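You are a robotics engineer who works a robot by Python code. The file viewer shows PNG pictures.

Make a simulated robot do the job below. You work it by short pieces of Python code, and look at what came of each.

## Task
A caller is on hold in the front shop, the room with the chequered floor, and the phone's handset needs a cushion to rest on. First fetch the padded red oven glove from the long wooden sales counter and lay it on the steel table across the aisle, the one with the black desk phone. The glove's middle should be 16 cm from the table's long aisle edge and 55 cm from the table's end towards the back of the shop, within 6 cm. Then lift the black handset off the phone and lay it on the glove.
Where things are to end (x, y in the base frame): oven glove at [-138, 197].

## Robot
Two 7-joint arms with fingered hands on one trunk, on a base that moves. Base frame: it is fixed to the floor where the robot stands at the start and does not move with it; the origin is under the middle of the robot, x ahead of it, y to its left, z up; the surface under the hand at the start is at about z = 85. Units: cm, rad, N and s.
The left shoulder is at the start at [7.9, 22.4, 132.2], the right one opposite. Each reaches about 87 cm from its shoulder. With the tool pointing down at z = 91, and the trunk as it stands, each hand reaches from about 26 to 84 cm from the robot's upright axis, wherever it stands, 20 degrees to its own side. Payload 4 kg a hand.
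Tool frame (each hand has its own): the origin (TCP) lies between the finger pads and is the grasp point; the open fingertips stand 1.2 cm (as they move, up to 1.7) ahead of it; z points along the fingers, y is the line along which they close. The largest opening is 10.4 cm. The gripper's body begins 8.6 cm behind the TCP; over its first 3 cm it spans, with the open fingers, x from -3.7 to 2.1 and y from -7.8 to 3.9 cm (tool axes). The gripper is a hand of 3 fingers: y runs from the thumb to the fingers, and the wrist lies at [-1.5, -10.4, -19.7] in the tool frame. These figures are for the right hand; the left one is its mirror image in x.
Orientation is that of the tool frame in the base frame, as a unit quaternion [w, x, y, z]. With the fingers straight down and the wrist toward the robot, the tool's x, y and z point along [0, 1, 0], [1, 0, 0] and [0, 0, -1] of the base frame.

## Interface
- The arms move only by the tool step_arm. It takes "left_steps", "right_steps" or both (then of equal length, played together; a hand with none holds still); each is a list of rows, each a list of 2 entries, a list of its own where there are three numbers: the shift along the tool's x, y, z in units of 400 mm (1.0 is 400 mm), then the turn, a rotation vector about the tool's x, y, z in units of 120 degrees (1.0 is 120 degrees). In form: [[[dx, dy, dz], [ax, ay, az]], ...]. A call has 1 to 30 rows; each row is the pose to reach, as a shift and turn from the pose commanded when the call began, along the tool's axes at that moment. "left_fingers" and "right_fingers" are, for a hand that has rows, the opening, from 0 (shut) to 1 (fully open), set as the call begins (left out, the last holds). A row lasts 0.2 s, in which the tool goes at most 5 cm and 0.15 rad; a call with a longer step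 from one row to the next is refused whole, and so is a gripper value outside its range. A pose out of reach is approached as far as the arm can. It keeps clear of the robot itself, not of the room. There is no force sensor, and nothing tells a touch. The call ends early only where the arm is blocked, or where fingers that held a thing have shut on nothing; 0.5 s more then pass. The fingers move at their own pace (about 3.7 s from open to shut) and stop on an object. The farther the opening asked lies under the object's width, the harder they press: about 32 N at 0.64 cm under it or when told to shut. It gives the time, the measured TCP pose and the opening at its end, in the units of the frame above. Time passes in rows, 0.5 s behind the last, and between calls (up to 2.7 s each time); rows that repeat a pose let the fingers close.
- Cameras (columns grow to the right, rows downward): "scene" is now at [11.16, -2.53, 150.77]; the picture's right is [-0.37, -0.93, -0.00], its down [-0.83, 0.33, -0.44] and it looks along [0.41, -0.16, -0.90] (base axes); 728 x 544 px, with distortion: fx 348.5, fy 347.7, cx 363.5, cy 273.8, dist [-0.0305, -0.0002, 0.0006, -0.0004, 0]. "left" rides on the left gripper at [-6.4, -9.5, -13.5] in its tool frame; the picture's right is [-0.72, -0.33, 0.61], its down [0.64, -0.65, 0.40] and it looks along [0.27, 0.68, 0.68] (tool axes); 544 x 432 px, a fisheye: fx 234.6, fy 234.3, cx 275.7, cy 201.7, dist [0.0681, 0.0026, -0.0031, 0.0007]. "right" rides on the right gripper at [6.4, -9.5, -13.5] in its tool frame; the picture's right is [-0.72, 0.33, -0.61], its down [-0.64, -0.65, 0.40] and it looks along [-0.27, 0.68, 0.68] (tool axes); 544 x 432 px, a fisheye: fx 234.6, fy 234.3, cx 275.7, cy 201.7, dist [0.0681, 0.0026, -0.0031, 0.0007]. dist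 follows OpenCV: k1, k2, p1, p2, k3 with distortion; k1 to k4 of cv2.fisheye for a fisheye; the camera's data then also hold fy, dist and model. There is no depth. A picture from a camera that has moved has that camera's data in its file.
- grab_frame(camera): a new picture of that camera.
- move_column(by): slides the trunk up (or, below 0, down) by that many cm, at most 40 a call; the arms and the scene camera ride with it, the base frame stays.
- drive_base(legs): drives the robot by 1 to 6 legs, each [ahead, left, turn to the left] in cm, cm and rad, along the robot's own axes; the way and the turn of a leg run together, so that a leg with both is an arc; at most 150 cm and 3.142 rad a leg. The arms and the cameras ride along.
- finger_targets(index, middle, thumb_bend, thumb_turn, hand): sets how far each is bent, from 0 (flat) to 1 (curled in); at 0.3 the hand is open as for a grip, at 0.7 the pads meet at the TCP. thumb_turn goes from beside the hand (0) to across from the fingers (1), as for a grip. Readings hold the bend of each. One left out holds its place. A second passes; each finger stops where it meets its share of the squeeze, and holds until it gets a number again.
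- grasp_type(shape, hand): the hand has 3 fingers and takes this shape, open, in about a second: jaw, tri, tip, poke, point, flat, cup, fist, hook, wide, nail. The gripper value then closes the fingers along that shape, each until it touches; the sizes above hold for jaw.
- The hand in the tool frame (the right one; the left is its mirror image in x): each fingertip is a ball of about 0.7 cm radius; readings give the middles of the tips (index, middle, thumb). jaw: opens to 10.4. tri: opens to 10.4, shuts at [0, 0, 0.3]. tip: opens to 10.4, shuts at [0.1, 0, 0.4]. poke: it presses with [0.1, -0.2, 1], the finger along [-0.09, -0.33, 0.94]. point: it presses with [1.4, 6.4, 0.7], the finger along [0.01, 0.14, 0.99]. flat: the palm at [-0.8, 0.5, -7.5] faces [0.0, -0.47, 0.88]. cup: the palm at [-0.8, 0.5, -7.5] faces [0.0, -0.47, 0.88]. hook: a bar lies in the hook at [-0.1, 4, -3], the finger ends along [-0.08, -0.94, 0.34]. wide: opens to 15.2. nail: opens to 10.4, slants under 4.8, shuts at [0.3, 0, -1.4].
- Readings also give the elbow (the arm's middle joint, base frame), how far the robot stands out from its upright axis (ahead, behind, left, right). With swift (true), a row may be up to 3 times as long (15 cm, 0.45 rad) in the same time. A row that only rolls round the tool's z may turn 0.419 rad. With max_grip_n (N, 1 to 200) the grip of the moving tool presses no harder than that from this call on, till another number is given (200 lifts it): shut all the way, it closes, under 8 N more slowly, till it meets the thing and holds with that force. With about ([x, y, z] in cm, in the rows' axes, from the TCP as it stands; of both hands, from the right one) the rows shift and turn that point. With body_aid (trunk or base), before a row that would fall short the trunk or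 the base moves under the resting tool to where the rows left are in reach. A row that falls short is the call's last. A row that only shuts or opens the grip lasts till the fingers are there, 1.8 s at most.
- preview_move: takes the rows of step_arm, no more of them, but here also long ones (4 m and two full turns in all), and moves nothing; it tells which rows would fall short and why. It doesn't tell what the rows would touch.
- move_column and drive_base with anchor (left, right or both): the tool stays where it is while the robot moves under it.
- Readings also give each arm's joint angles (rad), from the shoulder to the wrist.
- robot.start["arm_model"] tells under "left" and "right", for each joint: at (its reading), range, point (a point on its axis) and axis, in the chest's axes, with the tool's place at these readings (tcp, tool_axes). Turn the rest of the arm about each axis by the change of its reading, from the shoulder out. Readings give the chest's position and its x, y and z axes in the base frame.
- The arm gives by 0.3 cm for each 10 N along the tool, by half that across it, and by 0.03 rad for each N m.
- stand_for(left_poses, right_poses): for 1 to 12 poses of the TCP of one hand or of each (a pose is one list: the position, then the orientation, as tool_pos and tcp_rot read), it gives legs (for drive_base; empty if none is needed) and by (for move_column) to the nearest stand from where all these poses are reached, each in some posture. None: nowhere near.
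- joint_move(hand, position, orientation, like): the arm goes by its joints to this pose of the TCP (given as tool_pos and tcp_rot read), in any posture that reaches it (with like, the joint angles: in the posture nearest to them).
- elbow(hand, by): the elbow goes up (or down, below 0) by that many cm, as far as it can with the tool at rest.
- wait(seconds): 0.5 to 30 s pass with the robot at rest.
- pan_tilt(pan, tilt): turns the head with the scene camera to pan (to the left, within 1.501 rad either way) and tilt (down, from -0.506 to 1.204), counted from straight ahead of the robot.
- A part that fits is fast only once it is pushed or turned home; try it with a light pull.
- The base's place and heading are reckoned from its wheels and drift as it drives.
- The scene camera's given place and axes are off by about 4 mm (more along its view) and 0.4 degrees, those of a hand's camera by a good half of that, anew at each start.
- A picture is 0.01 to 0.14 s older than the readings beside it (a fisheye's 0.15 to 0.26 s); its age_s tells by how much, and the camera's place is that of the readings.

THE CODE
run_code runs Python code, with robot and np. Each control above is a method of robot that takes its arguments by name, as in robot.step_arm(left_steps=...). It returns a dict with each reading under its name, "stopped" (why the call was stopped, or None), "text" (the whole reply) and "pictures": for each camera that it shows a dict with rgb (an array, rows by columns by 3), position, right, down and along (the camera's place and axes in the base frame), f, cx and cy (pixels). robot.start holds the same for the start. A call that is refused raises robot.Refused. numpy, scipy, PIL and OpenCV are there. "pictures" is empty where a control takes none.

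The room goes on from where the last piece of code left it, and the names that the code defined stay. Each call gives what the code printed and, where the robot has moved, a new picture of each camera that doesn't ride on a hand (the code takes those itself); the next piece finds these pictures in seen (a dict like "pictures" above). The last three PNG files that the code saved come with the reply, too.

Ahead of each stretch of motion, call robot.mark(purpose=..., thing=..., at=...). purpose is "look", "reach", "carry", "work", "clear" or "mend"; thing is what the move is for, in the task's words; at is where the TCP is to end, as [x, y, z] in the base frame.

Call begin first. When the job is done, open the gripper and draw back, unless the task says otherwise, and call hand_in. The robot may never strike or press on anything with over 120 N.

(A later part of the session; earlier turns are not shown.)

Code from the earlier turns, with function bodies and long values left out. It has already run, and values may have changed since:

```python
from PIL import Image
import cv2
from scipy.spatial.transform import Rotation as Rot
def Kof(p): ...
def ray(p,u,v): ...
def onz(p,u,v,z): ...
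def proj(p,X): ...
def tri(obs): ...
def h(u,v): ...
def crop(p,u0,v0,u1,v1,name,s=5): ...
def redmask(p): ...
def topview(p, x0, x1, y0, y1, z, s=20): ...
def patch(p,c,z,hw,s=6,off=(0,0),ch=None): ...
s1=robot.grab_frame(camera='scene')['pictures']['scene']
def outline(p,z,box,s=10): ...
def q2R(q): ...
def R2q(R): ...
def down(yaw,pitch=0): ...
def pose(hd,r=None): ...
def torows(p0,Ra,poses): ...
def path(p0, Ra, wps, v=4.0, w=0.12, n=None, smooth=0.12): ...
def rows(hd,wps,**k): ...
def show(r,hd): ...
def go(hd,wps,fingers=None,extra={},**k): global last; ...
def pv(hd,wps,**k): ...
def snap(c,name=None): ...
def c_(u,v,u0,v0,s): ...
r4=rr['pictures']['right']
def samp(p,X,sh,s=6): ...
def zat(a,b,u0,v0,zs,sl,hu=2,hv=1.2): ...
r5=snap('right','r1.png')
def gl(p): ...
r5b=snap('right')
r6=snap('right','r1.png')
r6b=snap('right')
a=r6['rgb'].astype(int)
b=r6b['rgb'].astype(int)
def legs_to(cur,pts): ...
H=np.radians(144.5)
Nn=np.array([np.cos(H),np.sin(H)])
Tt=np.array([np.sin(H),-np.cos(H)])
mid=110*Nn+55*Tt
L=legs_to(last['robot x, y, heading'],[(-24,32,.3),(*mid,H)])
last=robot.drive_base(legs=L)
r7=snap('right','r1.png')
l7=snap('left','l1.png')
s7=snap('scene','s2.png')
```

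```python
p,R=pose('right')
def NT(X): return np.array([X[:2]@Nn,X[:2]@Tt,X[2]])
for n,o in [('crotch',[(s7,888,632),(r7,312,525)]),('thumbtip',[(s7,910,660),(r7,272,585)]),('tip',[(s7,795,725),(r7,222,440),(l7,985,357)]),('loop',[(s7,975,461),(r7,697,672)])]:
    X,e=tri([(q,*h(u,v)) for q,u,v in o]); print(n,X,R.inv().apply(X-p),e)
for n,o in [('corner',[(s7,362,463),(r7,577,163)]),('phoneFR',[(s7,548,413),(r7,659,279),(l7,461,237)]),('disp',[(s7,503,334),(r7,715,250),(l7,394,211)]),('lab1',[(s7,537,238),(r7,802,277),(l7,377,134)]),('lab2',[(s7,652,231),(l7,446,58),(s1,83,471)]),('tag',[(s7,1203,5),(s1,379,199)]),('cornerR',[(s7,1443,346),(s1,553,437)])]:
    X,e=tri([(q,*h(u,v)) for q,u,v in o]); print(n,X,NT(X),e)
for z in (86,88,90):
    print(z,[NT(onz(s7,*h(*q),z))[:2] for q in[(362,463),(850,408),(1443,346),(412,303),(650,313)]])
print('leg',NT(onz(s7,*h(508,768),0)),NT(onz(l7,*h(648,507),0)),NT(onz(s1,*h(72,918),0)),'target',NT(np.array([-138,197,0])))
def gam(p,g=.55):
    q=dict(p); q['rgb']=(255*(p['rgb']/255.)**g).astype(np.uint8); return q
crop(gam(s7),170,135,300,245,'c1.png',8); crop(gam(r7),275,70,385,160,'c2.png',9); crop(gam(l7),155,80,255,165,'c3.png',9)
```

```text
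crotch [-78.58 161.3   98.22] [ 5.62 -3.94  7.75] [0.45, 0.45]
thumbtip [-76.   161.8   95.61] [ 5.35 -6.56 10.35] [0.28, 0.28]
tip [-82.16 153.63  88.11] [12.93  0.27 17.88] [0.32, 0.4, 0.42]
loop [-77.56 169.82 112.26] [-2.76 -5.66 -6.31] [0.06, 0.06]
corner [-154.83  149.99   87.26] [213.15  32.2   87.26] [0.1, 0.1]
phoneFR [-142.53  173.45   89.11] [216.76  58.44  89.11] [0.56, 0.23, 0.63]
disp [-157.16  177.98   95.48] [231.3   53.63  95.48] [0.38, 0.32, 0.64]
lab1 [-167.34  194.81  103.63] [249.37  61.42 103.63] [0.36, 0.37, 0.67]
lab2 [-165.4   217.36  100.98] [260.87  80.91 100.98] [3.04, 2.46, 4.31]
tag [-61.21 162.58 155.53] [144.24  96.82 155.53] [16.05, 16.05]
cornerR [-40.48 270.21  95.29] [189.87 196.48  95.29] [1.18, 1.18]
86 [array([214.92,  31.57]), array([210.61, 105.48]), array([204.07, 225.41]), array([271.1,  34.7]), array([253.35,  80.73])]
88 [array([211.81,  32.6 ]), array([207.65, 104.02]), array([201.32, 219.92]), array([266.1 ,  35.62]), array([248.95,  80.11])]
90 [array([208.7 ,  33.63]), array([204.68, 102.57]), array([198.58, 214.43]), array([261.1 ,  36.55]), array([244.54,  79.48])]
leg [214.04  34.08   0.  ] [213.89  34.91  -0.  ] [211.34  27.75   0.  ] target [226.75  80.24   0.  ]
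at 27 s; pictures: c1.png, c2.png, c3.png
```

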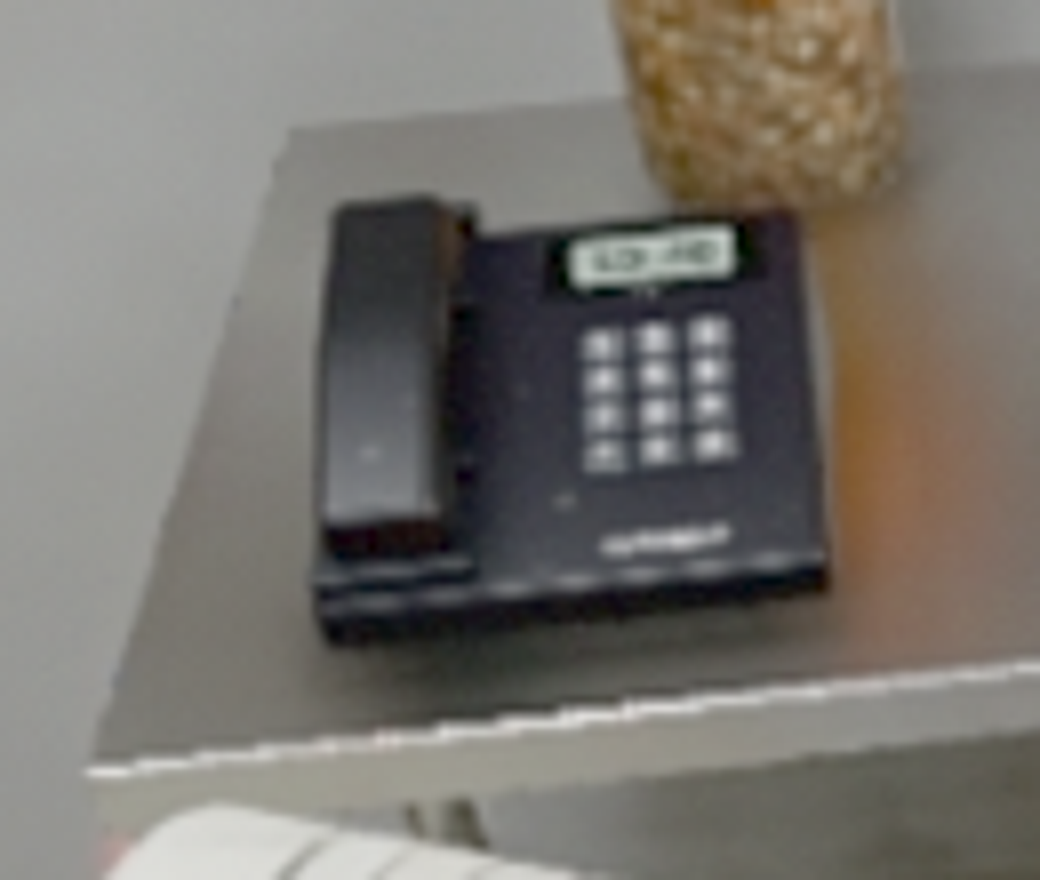

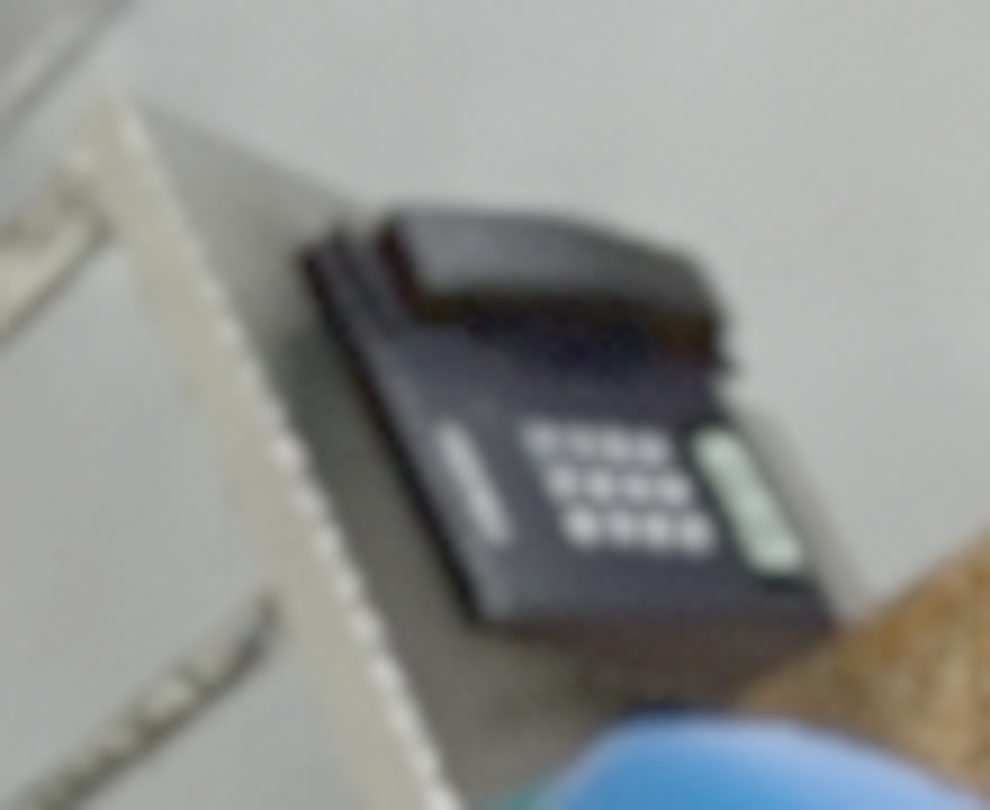

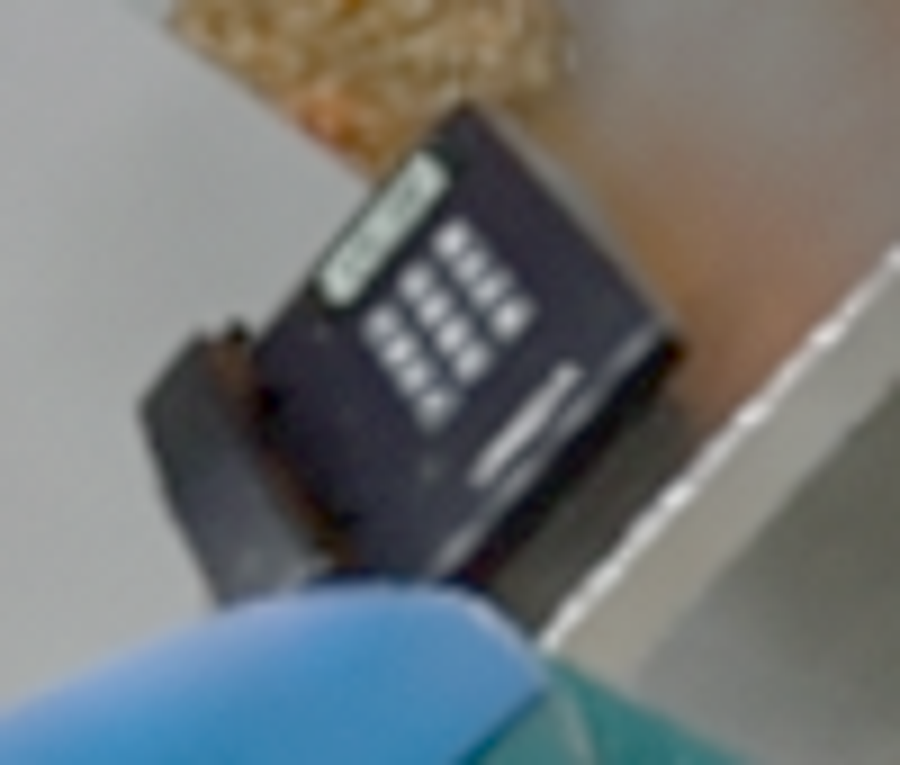

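```python
C=np.array([-154.8,150.0]); HT=np.radians(141.2); ZT=87.3
def axes():
    global Dd,Aa
    Dd=np.array([np.cos(HT),np.sin(HT)]); Aa=np.array([np.sin(HT),-np.cos(HT)])
axes()
def AD(X): X=np.array(X,float); return np.array([(X[:2]-C)@Aa,(X[:2]-C)@Dd,X[2]])
def W(a,d,z): return np.array([*(C+a*Aa+d*Dd),z])
def line_dz(obs):
    A=[];b=[]
    for q,u,v in obs:
        o,d=ray(q,*h(u,v)); o=AD(o)[1:]; d=np.array([d[:2]@Dd,d[2]]); d/=np.linalg.norm(d); n=np.array([-d[1],d[0]]); A.append(n); b.append(n@o)
    x=np.linalg.lstsq(np.array(A),np.array(b),rcond=None)[0]; return x,np.array(A)@x-b
print('shelf lower front edge',line_dz([(s7,10,52),(s7,600,20),(l7,150,205),(l7,255,55),(r7,900,185),(r7,1000,320)]))
print('table edge',line_dz([(s7,362,463),(s7,850,408),(l7,500,224),(l7,650,73),(r7,648,318),(r7,800,750)]))
print('box',AD(onz(s7,*h(647,711),0)),AD(onz(s7,*h(1000,654),0)),'robot',AD([*last['robot x, y, heading'][:2],0]))
for n,a,b in [('hs front top',(385,520),(410,255)),('hs back top',(388,208),(705,290))]:
    X,e=tri([(s7,*c_(*a,170,135,8)),(r7,*c_(*b,275,70,9))]); print(n,AD(X),e)
yw=np.degrees(HT)
Rg=down(yw)*Rot.from_euler('y',30,degrees=True); print('tip offset',Rg.apply([12.9,.3,17.9]))
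print(robot.stand_for(right_poses=[[*W(61,17.5,89),*R2q(Rg)],[*W(59,17.5,100),*R2q(Rg)]],left_poses=[[*W(9,14,97),*R2q(down(yw-90))],[*W(9,14,110),*R2q(down(yw-90))],[*W(55,17,94),*R2q(down(yw))]])['text'])
print(legs_to(last['robot x, y, heading'],[(*W(38,-44,0)[:2],HT)]))
```

```text
shelf lower front edge (array([ 46.61, 132.7 ]), array([-0.38, -0.26, -1.7 ,  0.07,  2.63, -0.37]))
table edge (array([-7.09, 91.74]), array([-0.06, -0.04,  0.2 , -0.25,  0.21, -0.06]))
box [34.88 10.12  0.  ] [128.09   9.1    0.  ] robot [  33.44 -102.53    0.  ]
hs front top [11.18  5.35 92.88] [0.04, 0.04]
hs back top [11.06 20.39 97.84] [0.12, 0.12]
tip offset [-12.84 -15.49  -9.05]
legs: [[67.5, 0.0, 0.0], [0.0, 0.0, -0.262]]
by: 0.0
[[58.629410336937894, -3.204704543759855, 0.04640490381599305]]
at 27 s; pictures: scene
```

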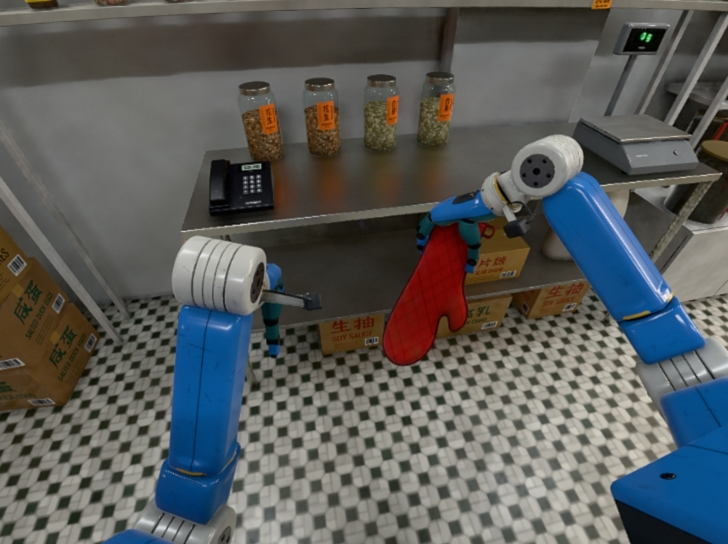

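```python
def virt(stand,X,R,dz=0):
    x,y,th=last['robot x, y, heading']; a,d,dh=stand; S=W(a,d,0); Q=Rot.from_euler('z',th-(HT+np.radians(dh)))
    return np.array([x,y,-dz])+Q.apply(np.array(X)-S),Q*R
def pvl(hd,ps):
    p0,Ra=pose(hd); return robot.preview_move(**{hd+'_steps':torows(p0,Ra,ps)})['text'].split('\n')[0]
for stand in [(38,-44,0),(38,-43,-8),(36,-43,-10),(40,-44,-5)]:
  for gy in (0,-15):
    Rg=down(yw+gy)*Rot.from_euler('y',28,degrees=True); Rh=down(yw-90)*Rot.from_euler('y',18,degrees=True)
    print(stand,gy,'R:',pvl('right',[virt(stand,W(59,17.5,102),Rg,6),virt(stand,W(61,17.5,89.3),Rg,6)]))
    print('      L:',pvl('left',[virt(stand,W(11,11,108),Rh,6),virt(stand,W(11,13,95),Rh,6),virt(stand,W(11,11,107),Rh,6),virt(stand,W(55,17,102),down(yw+gy),6),virt(stand,W(55,17,93),down(yw+gy),6)]))
print(Rh.apply([1,0,0]),Dd)
```

```text
(38, -44, 0) 0 R: every row is in reach
      L: every row is in reach
(38, -44, 0) -15 R: every row is in reach
      L: every row is in reach
(38, -43, -8) 0 R: every row is in reach
      L: every row is in reach
(38, -43, -8) -15 R: every row is in reach
      L: every row is in reach
(36, -43, -10) 0 R: every row is in reach
      L: every row is in reach
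(36, -43, -10) -15 R: every row is in reach
      L: every row is in reach
(40, -44, -5) 0 R: every row is in reach
      L: every row is in reach
(40, -44, -5) -15 R: every row is in reach
      L: every row is in reach
[-0.74  0.6   0.31] [-0.78  0.63]
at 27 s; pictures: scene
```

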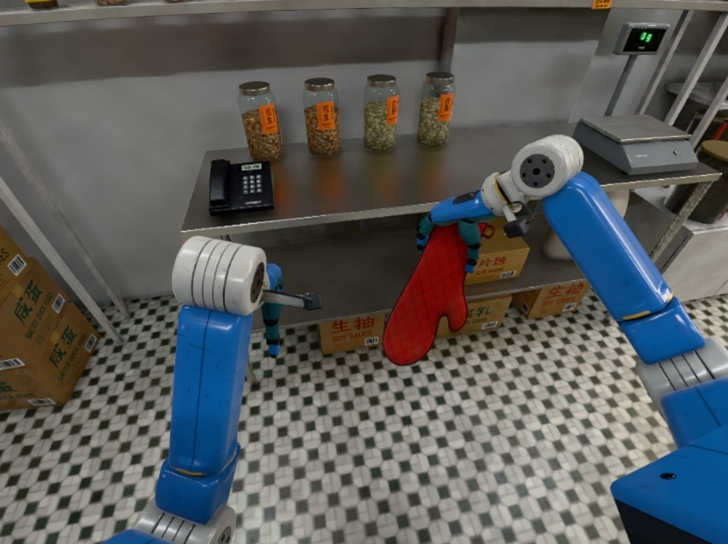

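```python
robot.mark(purpose='carry',thing='red oven glove',at=[float(x) for x in W(61,17.5,89.2)])
last=robot.move_column(by=6); show(last,'right')
r8=snap('right'); s8=snap('scene')
last=robot.drive_base(legs=legs_to(last['robot x, y, heading'],[(*W(38,-44,0)[:2],HT-np.radians(2))])); show(last,'right')
r9=snap('right','r1.png'); l9=snap('left','l1.png'); s9=snap('scene','s2.png')
```

```text
stopped: None {'time': 28.8, 'right_tool_pos': [-82.95, 166.6, 111.95], 'right_tcp_rot': [0.002, 0.738, -0.675, -0.001], 'right_width': 6.33, 'right_shape': 'wide', 'right_bend': [0.49, 0.53, 0.42, 0.99], 'right_fingertips': [[0.54, 3.54, 0.41], [-1.06, 3.02, 0.28], [-0.16, -4.69, 0.36]], 'right_joint angles': [0.634, 0.805, -0.161, 1.815, 1.204, -1.543, -0.204], 'right_elbow': [-45.93, 161.89, 114.82], 'robot x, y, heading': [-53.93, 111.81, 2.418], 'stands out': [63.9, 33.8, 30.8, 51.1], 'chest position': [-54.32, 112.08, 129.84]}
stopped: None {'time': 32.7, 'right_tool_pos': [-125.85, 206.35, 112.03], 'right_tcp_rot': [0.002, 0.741, -0.671, -0.002], 'right_width': 6.41, 'right_shape': 'wide', 'right_bend': [0.48, 0.51, 0.42, 0.99], 'right_fingertips': [[0.54, 3.54, 0.41], [-1.14, 3.19, 0.4], [-0.16, -4.69, 0.36]], 'right_joint angles': [0.635, 0.806, -0.161, 1.815, 1.204, -1.545, -0.204], 'right_elbow': [-88.83, 201.62, 114.57], 'robot x, y, heading': [-96.38, 151.62, 2.425], 'stands out': [63.9, 34.5, 30.7, 51.1], 'chest position': [-96.83, 151.87, 129.75]}
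at 33 s; pictures: scene, r1.png, l1.png, s2.png
```

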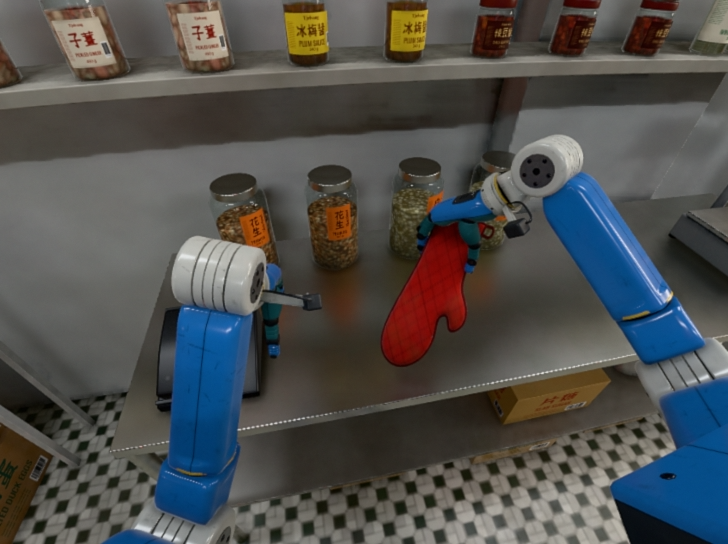

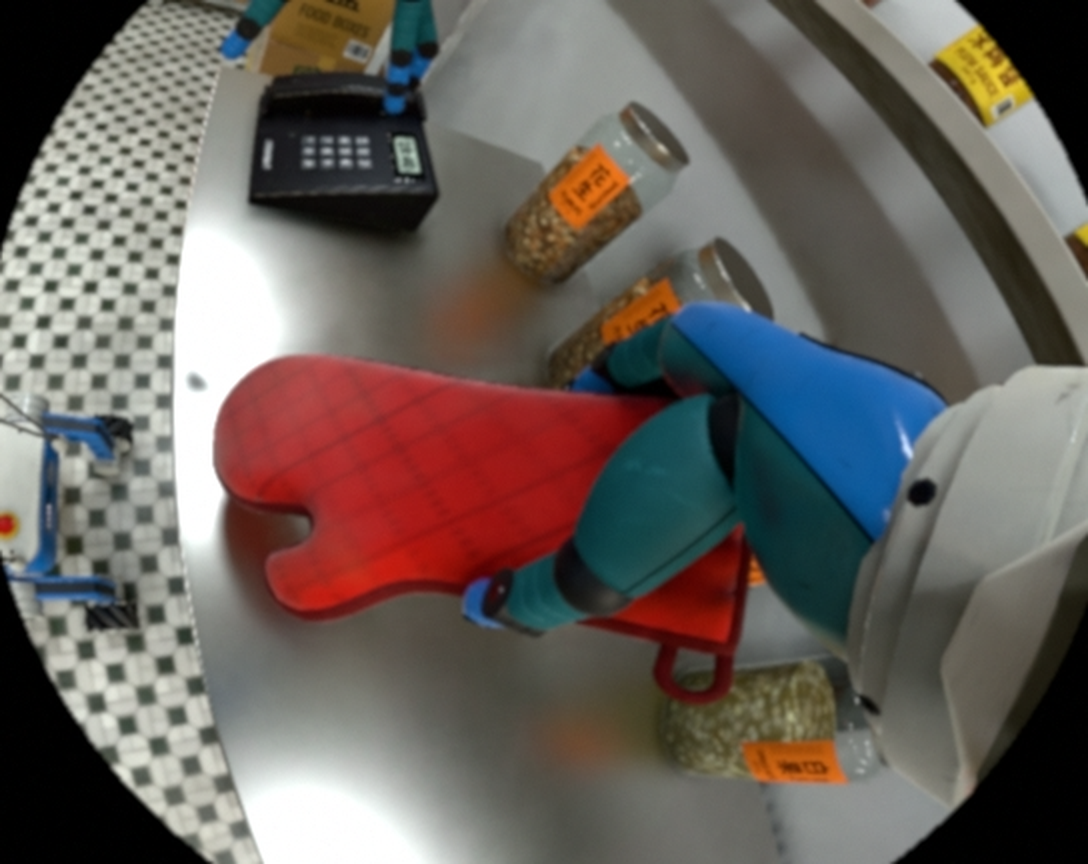

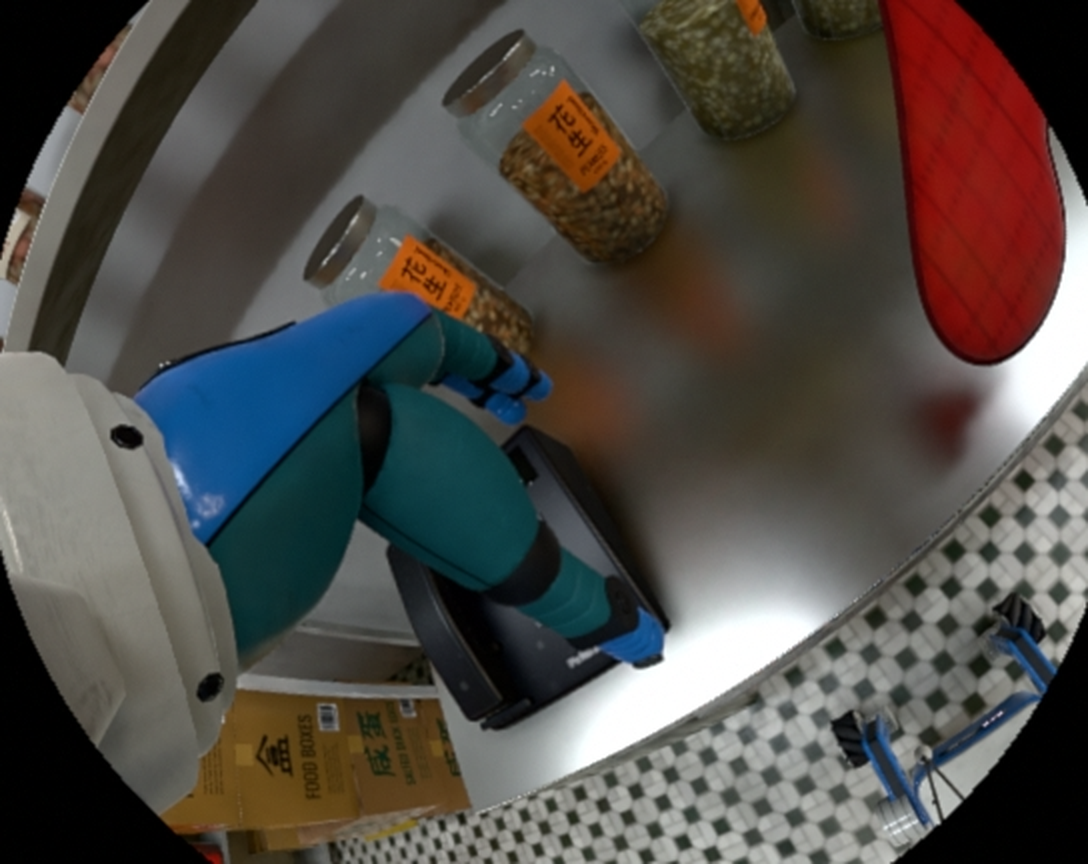

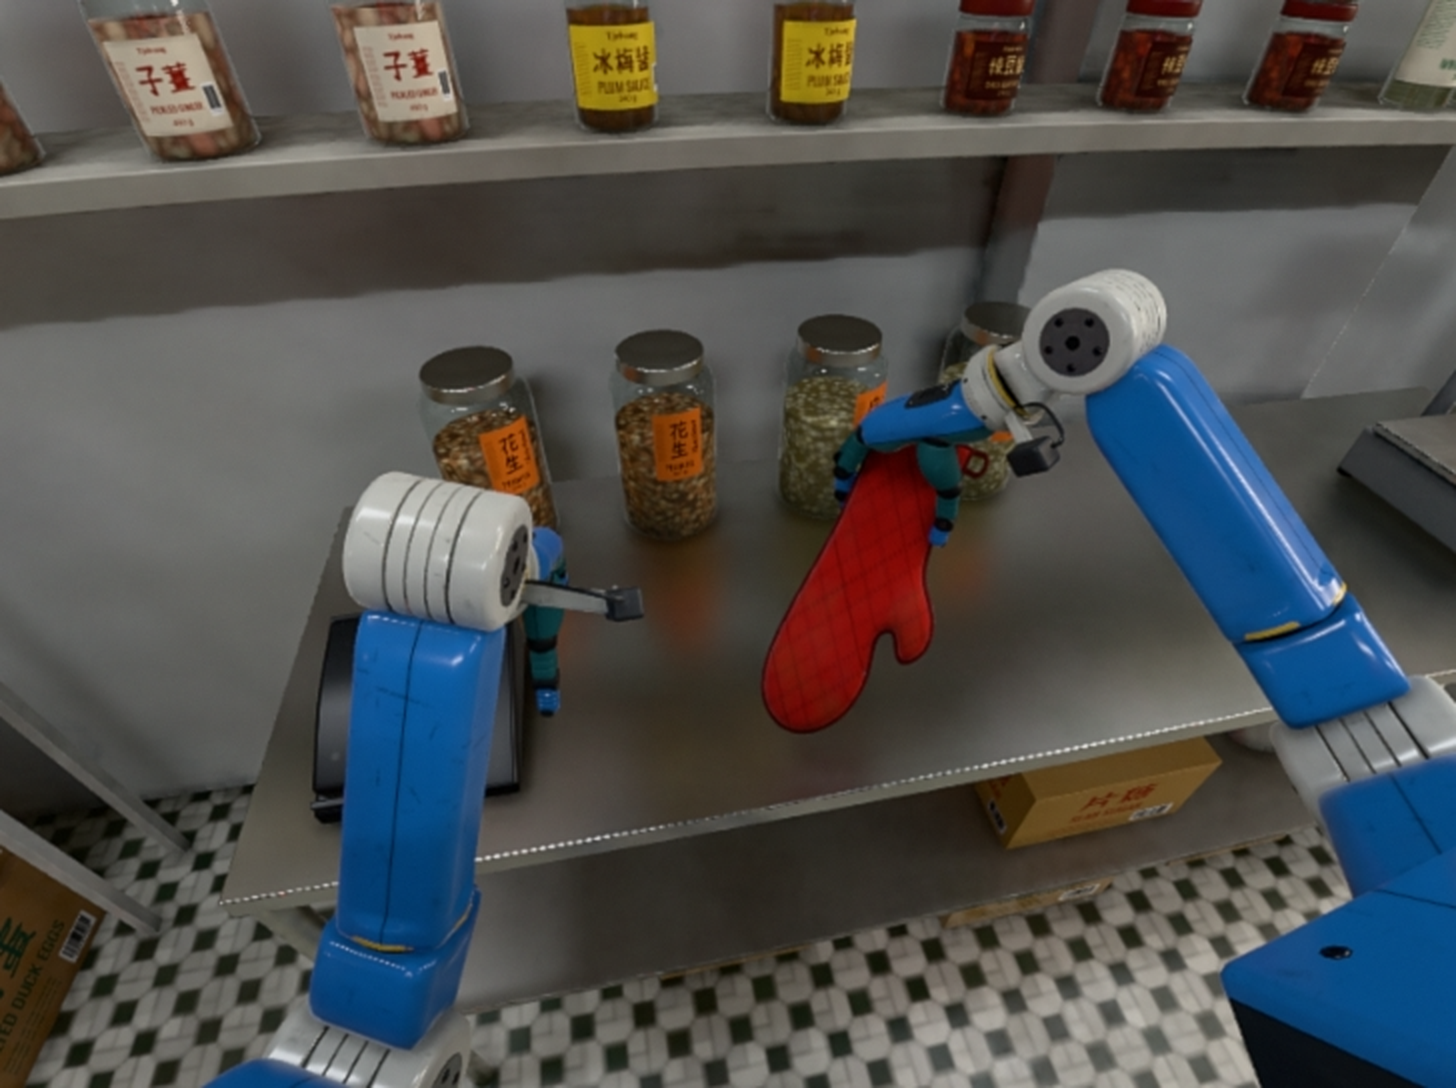

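```python
X,e=tri([(s9,*h(218,903)),(r9,*h(220,67)),(l9,*h(473,812))]); print('corner',X,AD(X),e)
E=[(s9,218,903),(s9,480,859),(s9,850,789),(s9,1270,708),(l9,473,812),(l9,700,703),(l9,900,566),(l9,1060,400),(r9,220,67),(r9,184,230),(r9,175,450),(r9,215,700),(r9,252,850)]
print('edge',line_dz(E))
for z in (87,88,89): print(z,[AD(onz(q,*h(u,v),z))[:2].round(1).tolist() for q,u,v in E],'end',[AD(onz(q,*h(u,v),z))[:2].round(1).tolist() for q,u,v in[(s9,345,510),(r9,540,164),(l9,440,700)]])
print('shelf',line_dz([(s9,10,220),(s9,700,170),(l9,40,330),(l9,120,100),(r9,900,115),(r9,1060,300)]))
p,R=pose('right'); print('tcp',AD(p),'left',AD(pose('left')[0]))
for n,o in [('crotch',[(s9,886,632),(r9,310,518)]),('tip',[(s9,790,728),(r9,216,430),(l9,985,364)]),('loop',[(s9,975,461),(r9,693,672)]),('jarlabel',[(s9,678,444),(l9,574,137)]),('jarlabel1',[(s9,510,456),(r9,588,188)])]:
    X,e=tri([(q,*h(u,v)) for q,u,v in o]); print(n,AD(X),R.inv().apply(X-p),e)
```

```text
corner [-154.84  149.43   87.71] [-0.47 -0.33 87.71] [0.22, 0.34, 0.48]
edge (array([-0.18, 87.19]), array([-0.03,  0.04, -0.19, -0.07,  0.33,  0.1 ,  0.39,  0.27, -0.12,
       -0.04, -0.27, -0.6 ,  0.15]))
87 [[-0.7, -0.1], [22.3, -0.1], [57.9, 0.1], [106.6, -0.0], [-1.9, -0.5], [24.1, -0.3], [40.9, -0.6], [56.9, -0.4], [-1.3, -0.1], [28.9, -0.2], [50.8, 0.1], [69.1, 0.4], [80.1, -0.3]] end [[-0.4, 55.3], [-1.9, 56.0], [-1.9, 11.6]]
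88 [[-0.0, -0.5], [22.6, -0.6], [57.6, -0.4], [105.6, -0.5], [-0.8, -0.6], [24.5, -0.4], [40.8, -0.6], [56.4, -0.5], [0.4, -0.0], [29.8, -0.1], [51.1, 0.1], [68.9, 0.4], [79.7, -0.3]] end [[0.3, 54.0], [-0.2, 54.6], [-0.7, 11.2]]
89 [[0.6, -1.0], [22.8, -1.1], [57.4, -0.8], [104.5, -1.0], [0.4, -0.7], [24.9, -0.4], [40.7, -0.7], [55.8, -0.6], [2.1, -0.0], [30.8, -0.1], [51.5, 0.1], [68.8, 0.5], [79.3, -0.3]] end [[0.9, 52.6], [1.5, 53.2], [0.4, 10.8]]
shelf (array([ 36.67, 133.88]), array([-0.19, -0.12,  0.04, -0.98,  1.55, -0.34]))
tcp [ 62.06  12.75 112.03] left [ 32.2    6.62 108.48]
crotch [ 60.55   5.8  104.29] [ 5.94 -3.95  7.71] [0.44, 0.44]
tip [52.02  3.33 94.39] [13.77  0.21 17.64] [0.26, 0.37, 0.33]
loop [ 68.26  10.82 117.89] [-3.08 -5.69 -5.89] [0.02, 0.02]
jarlabel [ 46.61  38.16 103.96] [-6.78 28.91  8.24] [0.32, 0.32]
jarlabel1 [ 27.19  39.8  103.54] [ 5.93 43.68  8.73] [0.06, 0.06]
at 33 s; pictures: none, as the robot has not moved
```

```python
C=W(-.4,-.2,0)[:2]; ZT=87.6
Rg=down(yw)*Rot.from_euler('y',27,degrees=True)
robot.mark(purpose='carry',thing='red oven glove',at=[float(x) for x in W(61.8,17.5,ZT+1.8)])
wp=[(W(60.5,16.5,106),down(yw+8)*Rot.from_euler('y',23,degrees=True)),(W(59.8,17.5,100),Rg)]
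pv('right',wp,v=2.5,w=.09)
go('right',wp,v=2.5,w=.09)
r10=snap('right','r1.png'); l10=snap('left','l1.png'); s10=snap('scene','s2.png')
```

```text
every row is in reach
right fingertips at the last pose, as now bent (base frame): [[-134.2, 208.6, 99.8], [-133.0, 209.6, 99.1], [-127.3, 204.0, 99.6]]
stopped: None {'time': 35.7, 'right_tool_pos': [-130.72, 207.0, 99.92], 'right_tcp_rot': [-0.209, -0.421, 0.877, -0.102], 'right_width': 6.27, 'right_shape': 'wide', 'right_bend': [0.49, 0.53, 0.42, 0.99], 'right_fingertips': [[0.62, 3.45, 0.36], [-1.09, 2.97, 0.33], [-0.15, -4.56, 0.31]], 'right_joint angles': [0.408, 0.559, -0.138, 1.7, 0.84, -1.229, 0.456], 'right_elbow': [-89.13, 195.19, 106.58], "right joints allow a turn about the tool's z of": [2.793, -2.094], 'robot x, y, heading': [-96.38, 151.61, 2.425], 'stands out': [68.9, 34.5, 30.7, 45.5], 'chest position': [-96.85, 151.84, 129.75]}
at 36 s; pictures: scene, r1.png, l1.png, s2.png
```

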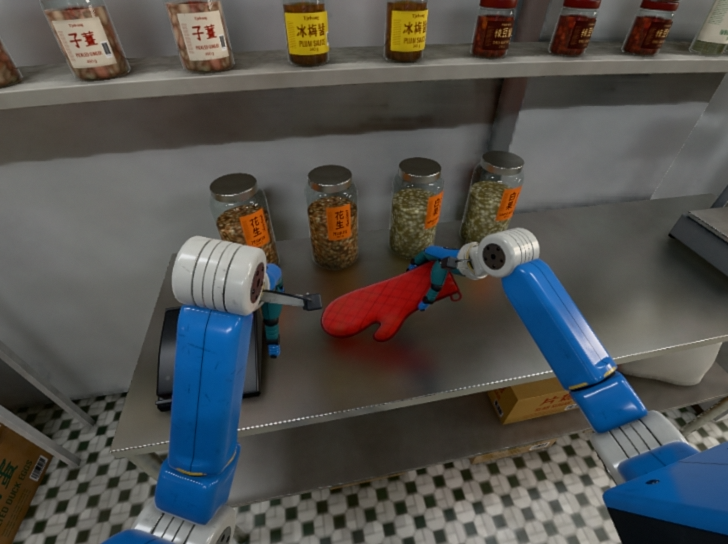

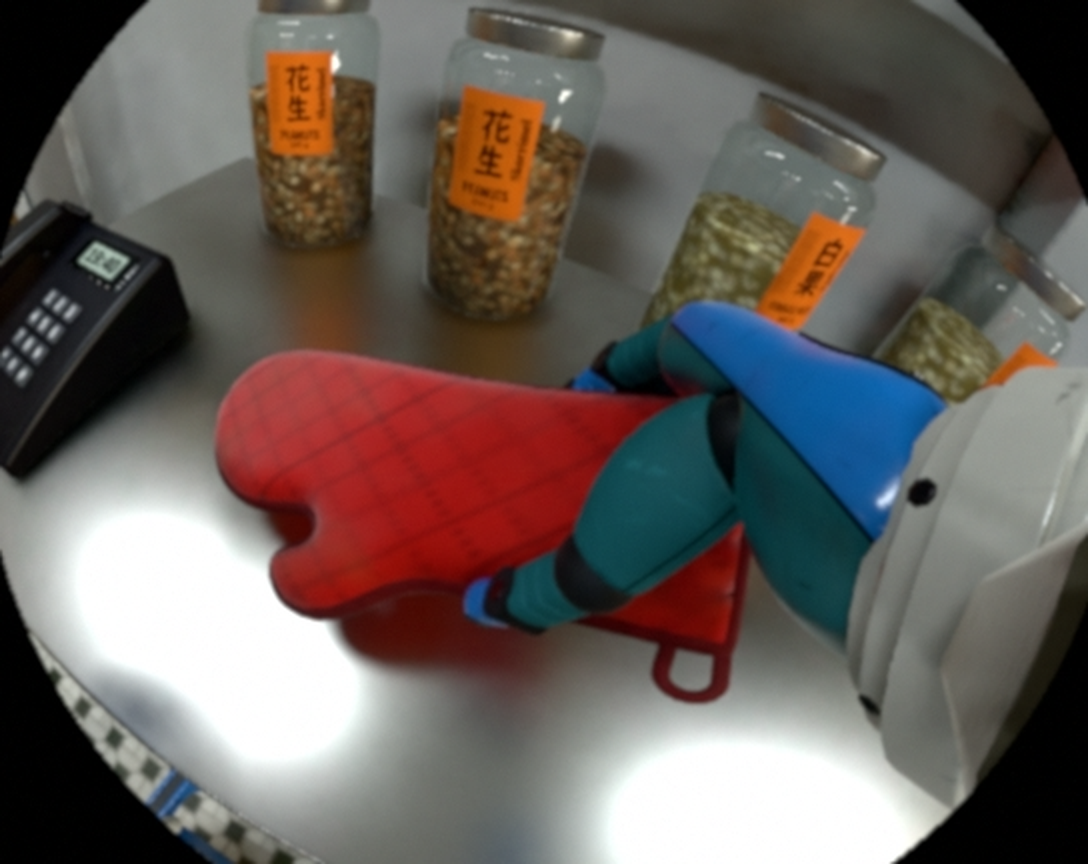

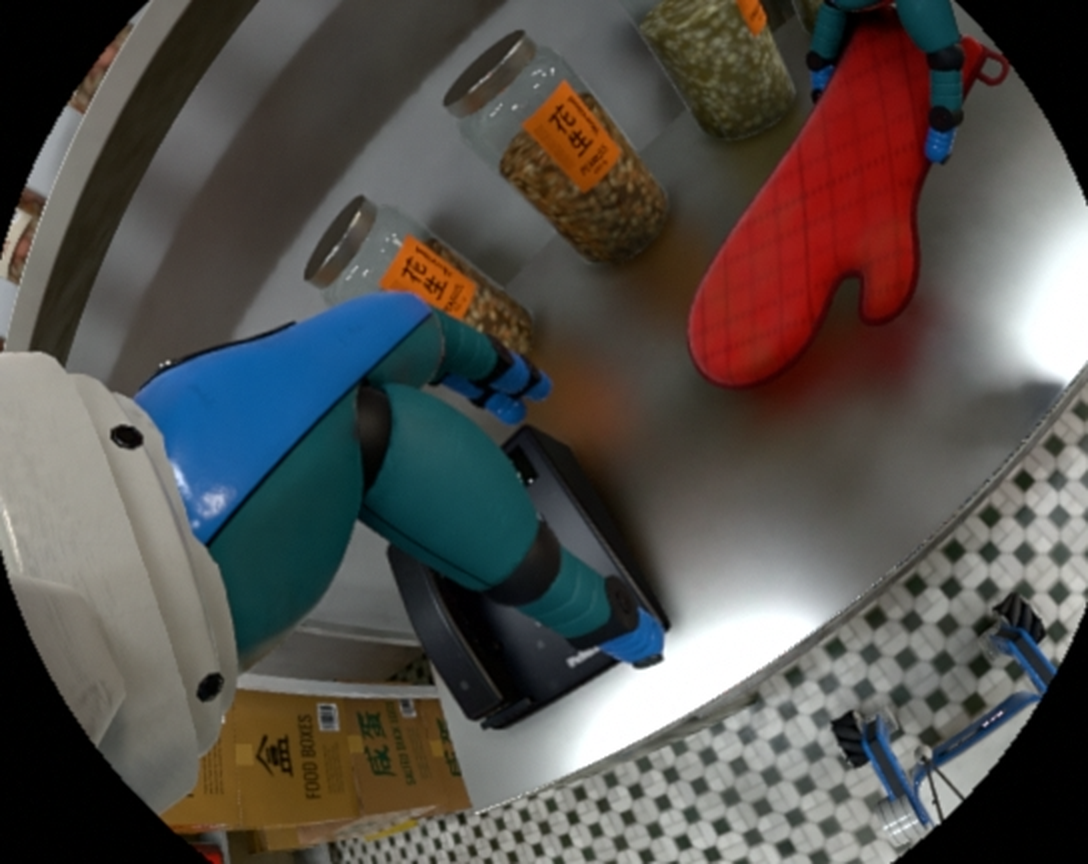

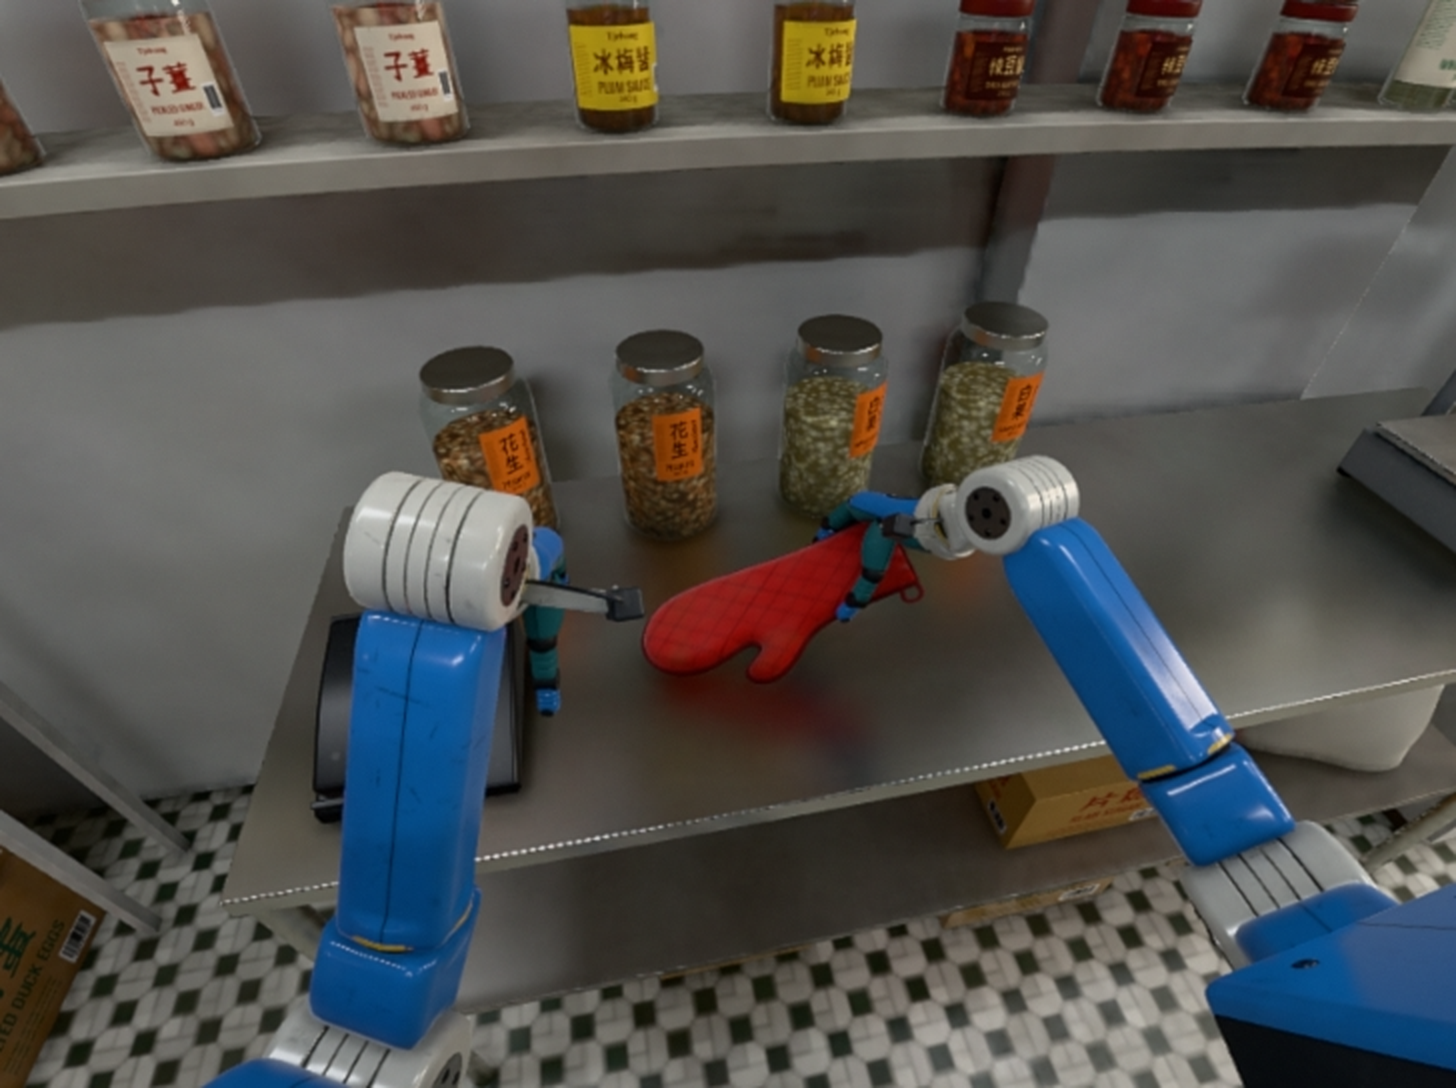

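```python
Rg2=down(yw)*Rot.from_euler('y',22,degrees=True)
go('right',[(W(59.8,17.5,98.2),Rg),(W(61.4,17.5,94),Rg),(W(62,17.5,ZT+1.8),Rg2)],v=1.6,w=.06)
r11=snap('right','r1.png'); l11=snap('left','l1.png'); s11=snap('scene')
crop(gam(s11,.75),290,240,510,390,'c1.png',5)
```

```text
stopped: None {'time': 37.8, 'right_tool_pos': [-129.95, 208.89, 89.56], 'right_tcp_rot': [-0.173, -0.423, 0.885, -0.082], 'right_width': 6.46, 'right_shape': 'wide', 'right_bend': [0.48, 0.5, 0.42, 0.98], 'right_fingertips': [[0.61, 3.58, 0.3], [-1.02, 3.33, 0.42], [0.08, -4.82, 0.31]], 'right_joint angles': [0.349, 0.511, -0.204, 1.503, 0.771, -1.023, 0.298], 'right_elbow': [-88.06, 193.06, 104.86], "right joints allow a turn about the tool's z of": [2.443, -1.396], 'robot x, y, heading': [-96.38, 151.61, 2.425], 'stands out': [69.7, 34.5, 30.7, 44.1], 'chest position': [-96.66, 151.66, 129.87]}
at 38 s; pictures: scene, r1.png, l1.png, c1.png
```

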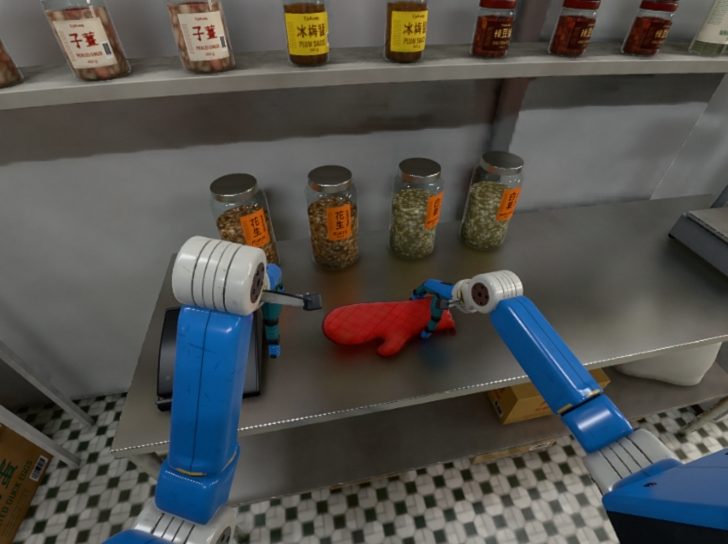

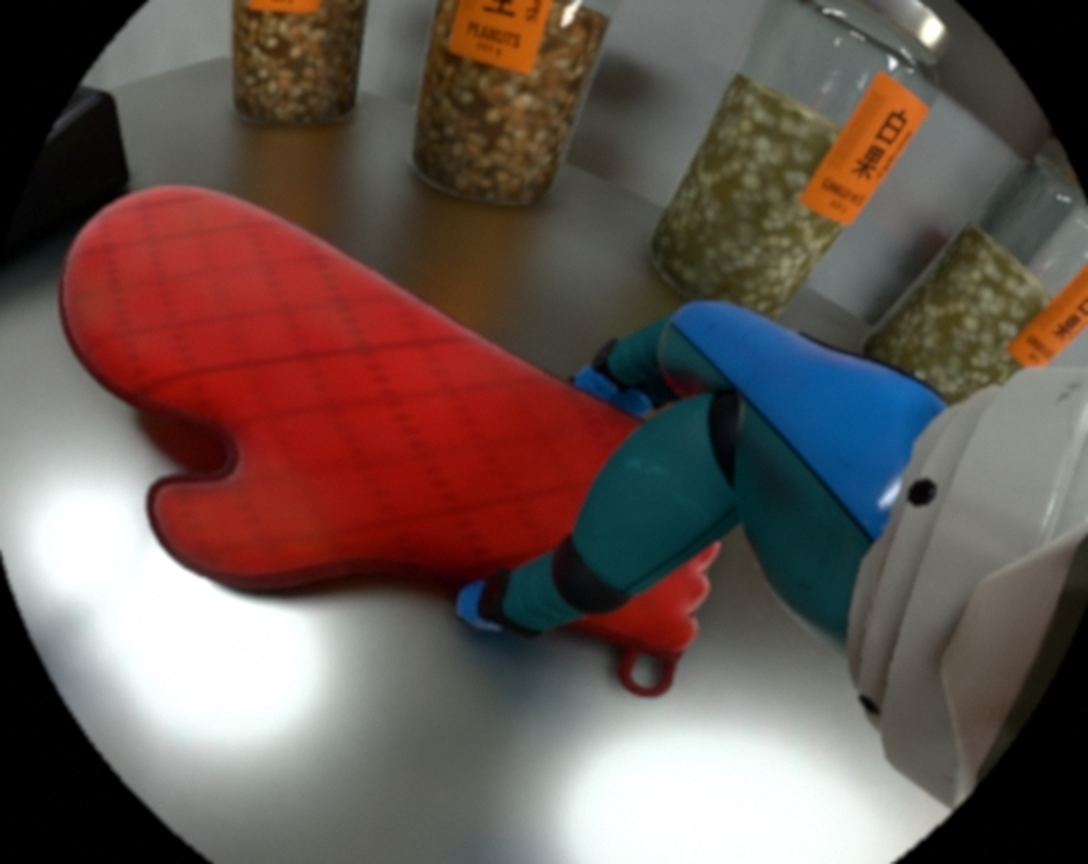

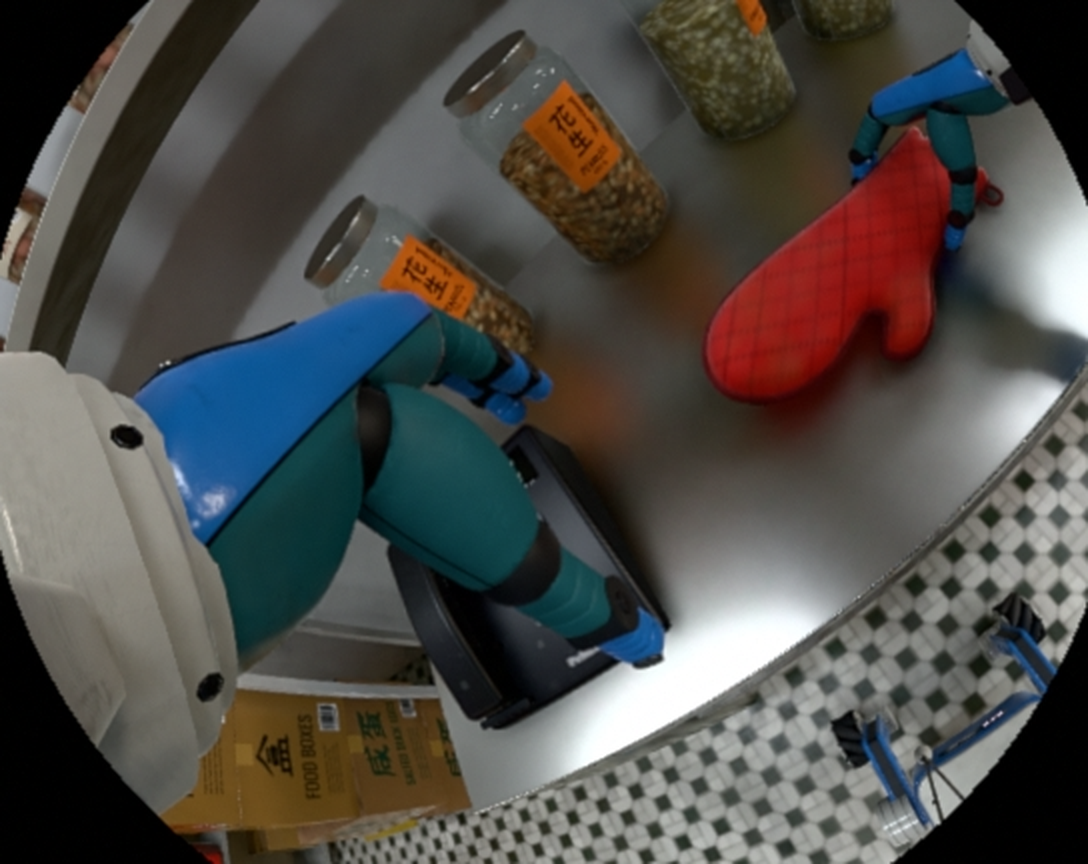

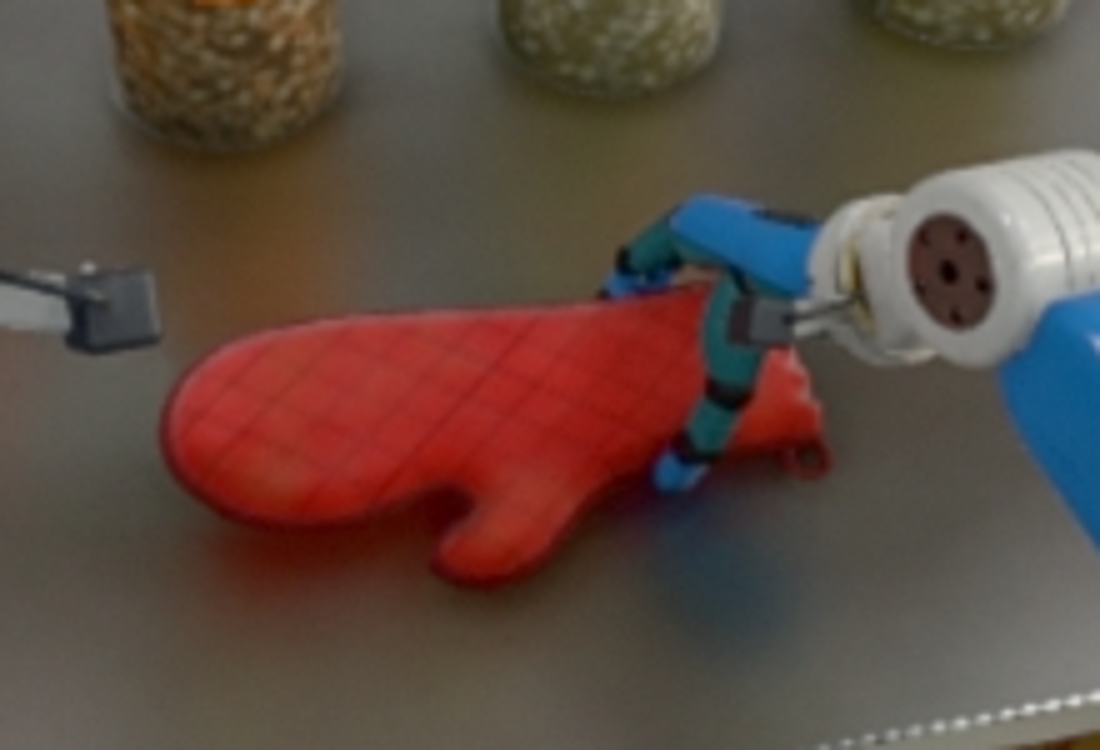

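```python
robot.mark(purpose='clear',thing='red oven glove',at=[float(x) for x in W(82,2,108)])
p,R=pose('right')
last=robot.step_arm(right_steps=torows(p,R,[(p+[0,0,dz],R) for dz in np.linspace(.2,.6,9)]),right_fingers=1.0); show(last,'right')
r12=snap('right','r1.png'); l12=snap('left','l1.png'); s12=snap('scene')
def tv(p,a0,a1,d0,d1,z,s=15,grid=5):
    aa,dd=np.meshgrid(np.arange(a0,a1,1/s),np.arange(d1,d0,-1/s))
    zz=z(aa,dd).ravel() if callable(z) else np.full(aa.size,z)
    X=np.hstack([C+np.outer(aa.ravel(),Aa)+np.outer(dd.ravel(),Dd),zz[:,None]])
    uv=proj(p,X).reshape(aa.shape+(2,)).astype(np.float32); im=cv2.remap(p['rgb'],uv[...,0],uv[...,1],cv2.INTER_CUBIC); o=im.copy()
    for a in np.arange(np.ceil(a0/grid)*grid,a1,grid):
        c=int((a-a0)*s); cv2.line(o,(c,0),(c,9999),(255,255,255),1)
    for d in np.arange(np.ceil(d0/grid)*grid,d1,grid):
        c=int((d1-d)*s); cv2.line(o,(0,c),(9999,c),(255,255,255),1)
    im=cv2.addWeighted(im,.7,o,.3,0)
    for a in np.arange(np.ceil(a0/grid)*grid,a1,grid): cv2.putText(im,'%d'%a,(int((a-a0)*s)+2,12),0,.45,(255,255,0),1)
    for d in np.arange(np.ceil(d0/grid)*grid,d1,grid): cv2.putText(im,'%d'%d,(2,int((d1-d)*s)-2),0,.45,(255,255,0),1)
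    return im
Image.fromarray(np.hstack([tv(gam(q,.8),35,80,-3,32,ZT+1.4) for q in(s12,l12)])).save('t.png')
```

```text
stopped: None {'time': 39.9, 'right_tool_pos': [-129.87, 208.78, 89.98], 'right_tcp_rot': [-0.173, -0.423, 0.886, -0.081], 'right_width': 15.15, 'right_shape': 'wide', 'right_bend': [0.14, 0.15, 0.0, 1.0], 'right_fingertips': [[0.54, 8.34, -1.51], [-1.13, 8.4, -1.32], [-0.04, -8.3, -1.5]], 'right_joint angles': [0.347, 0.515, -0.202, 1.52, 0.768, -1.033, 0.307], 'right_elbow': [-88.2, 193.26, 104.74], "right joints allow a turn about the tool's z of": [2.443, -1.571], 'robot x, y, heading': [-96.38, 151.61, 2.425], 'stands out': [72.6, 34.5, 30.7, 44.3], 'chest position': [-96.74, 151.82, 129.87]}
at 40 s; pictures: scene, r1.png, l1.png, t.png
```

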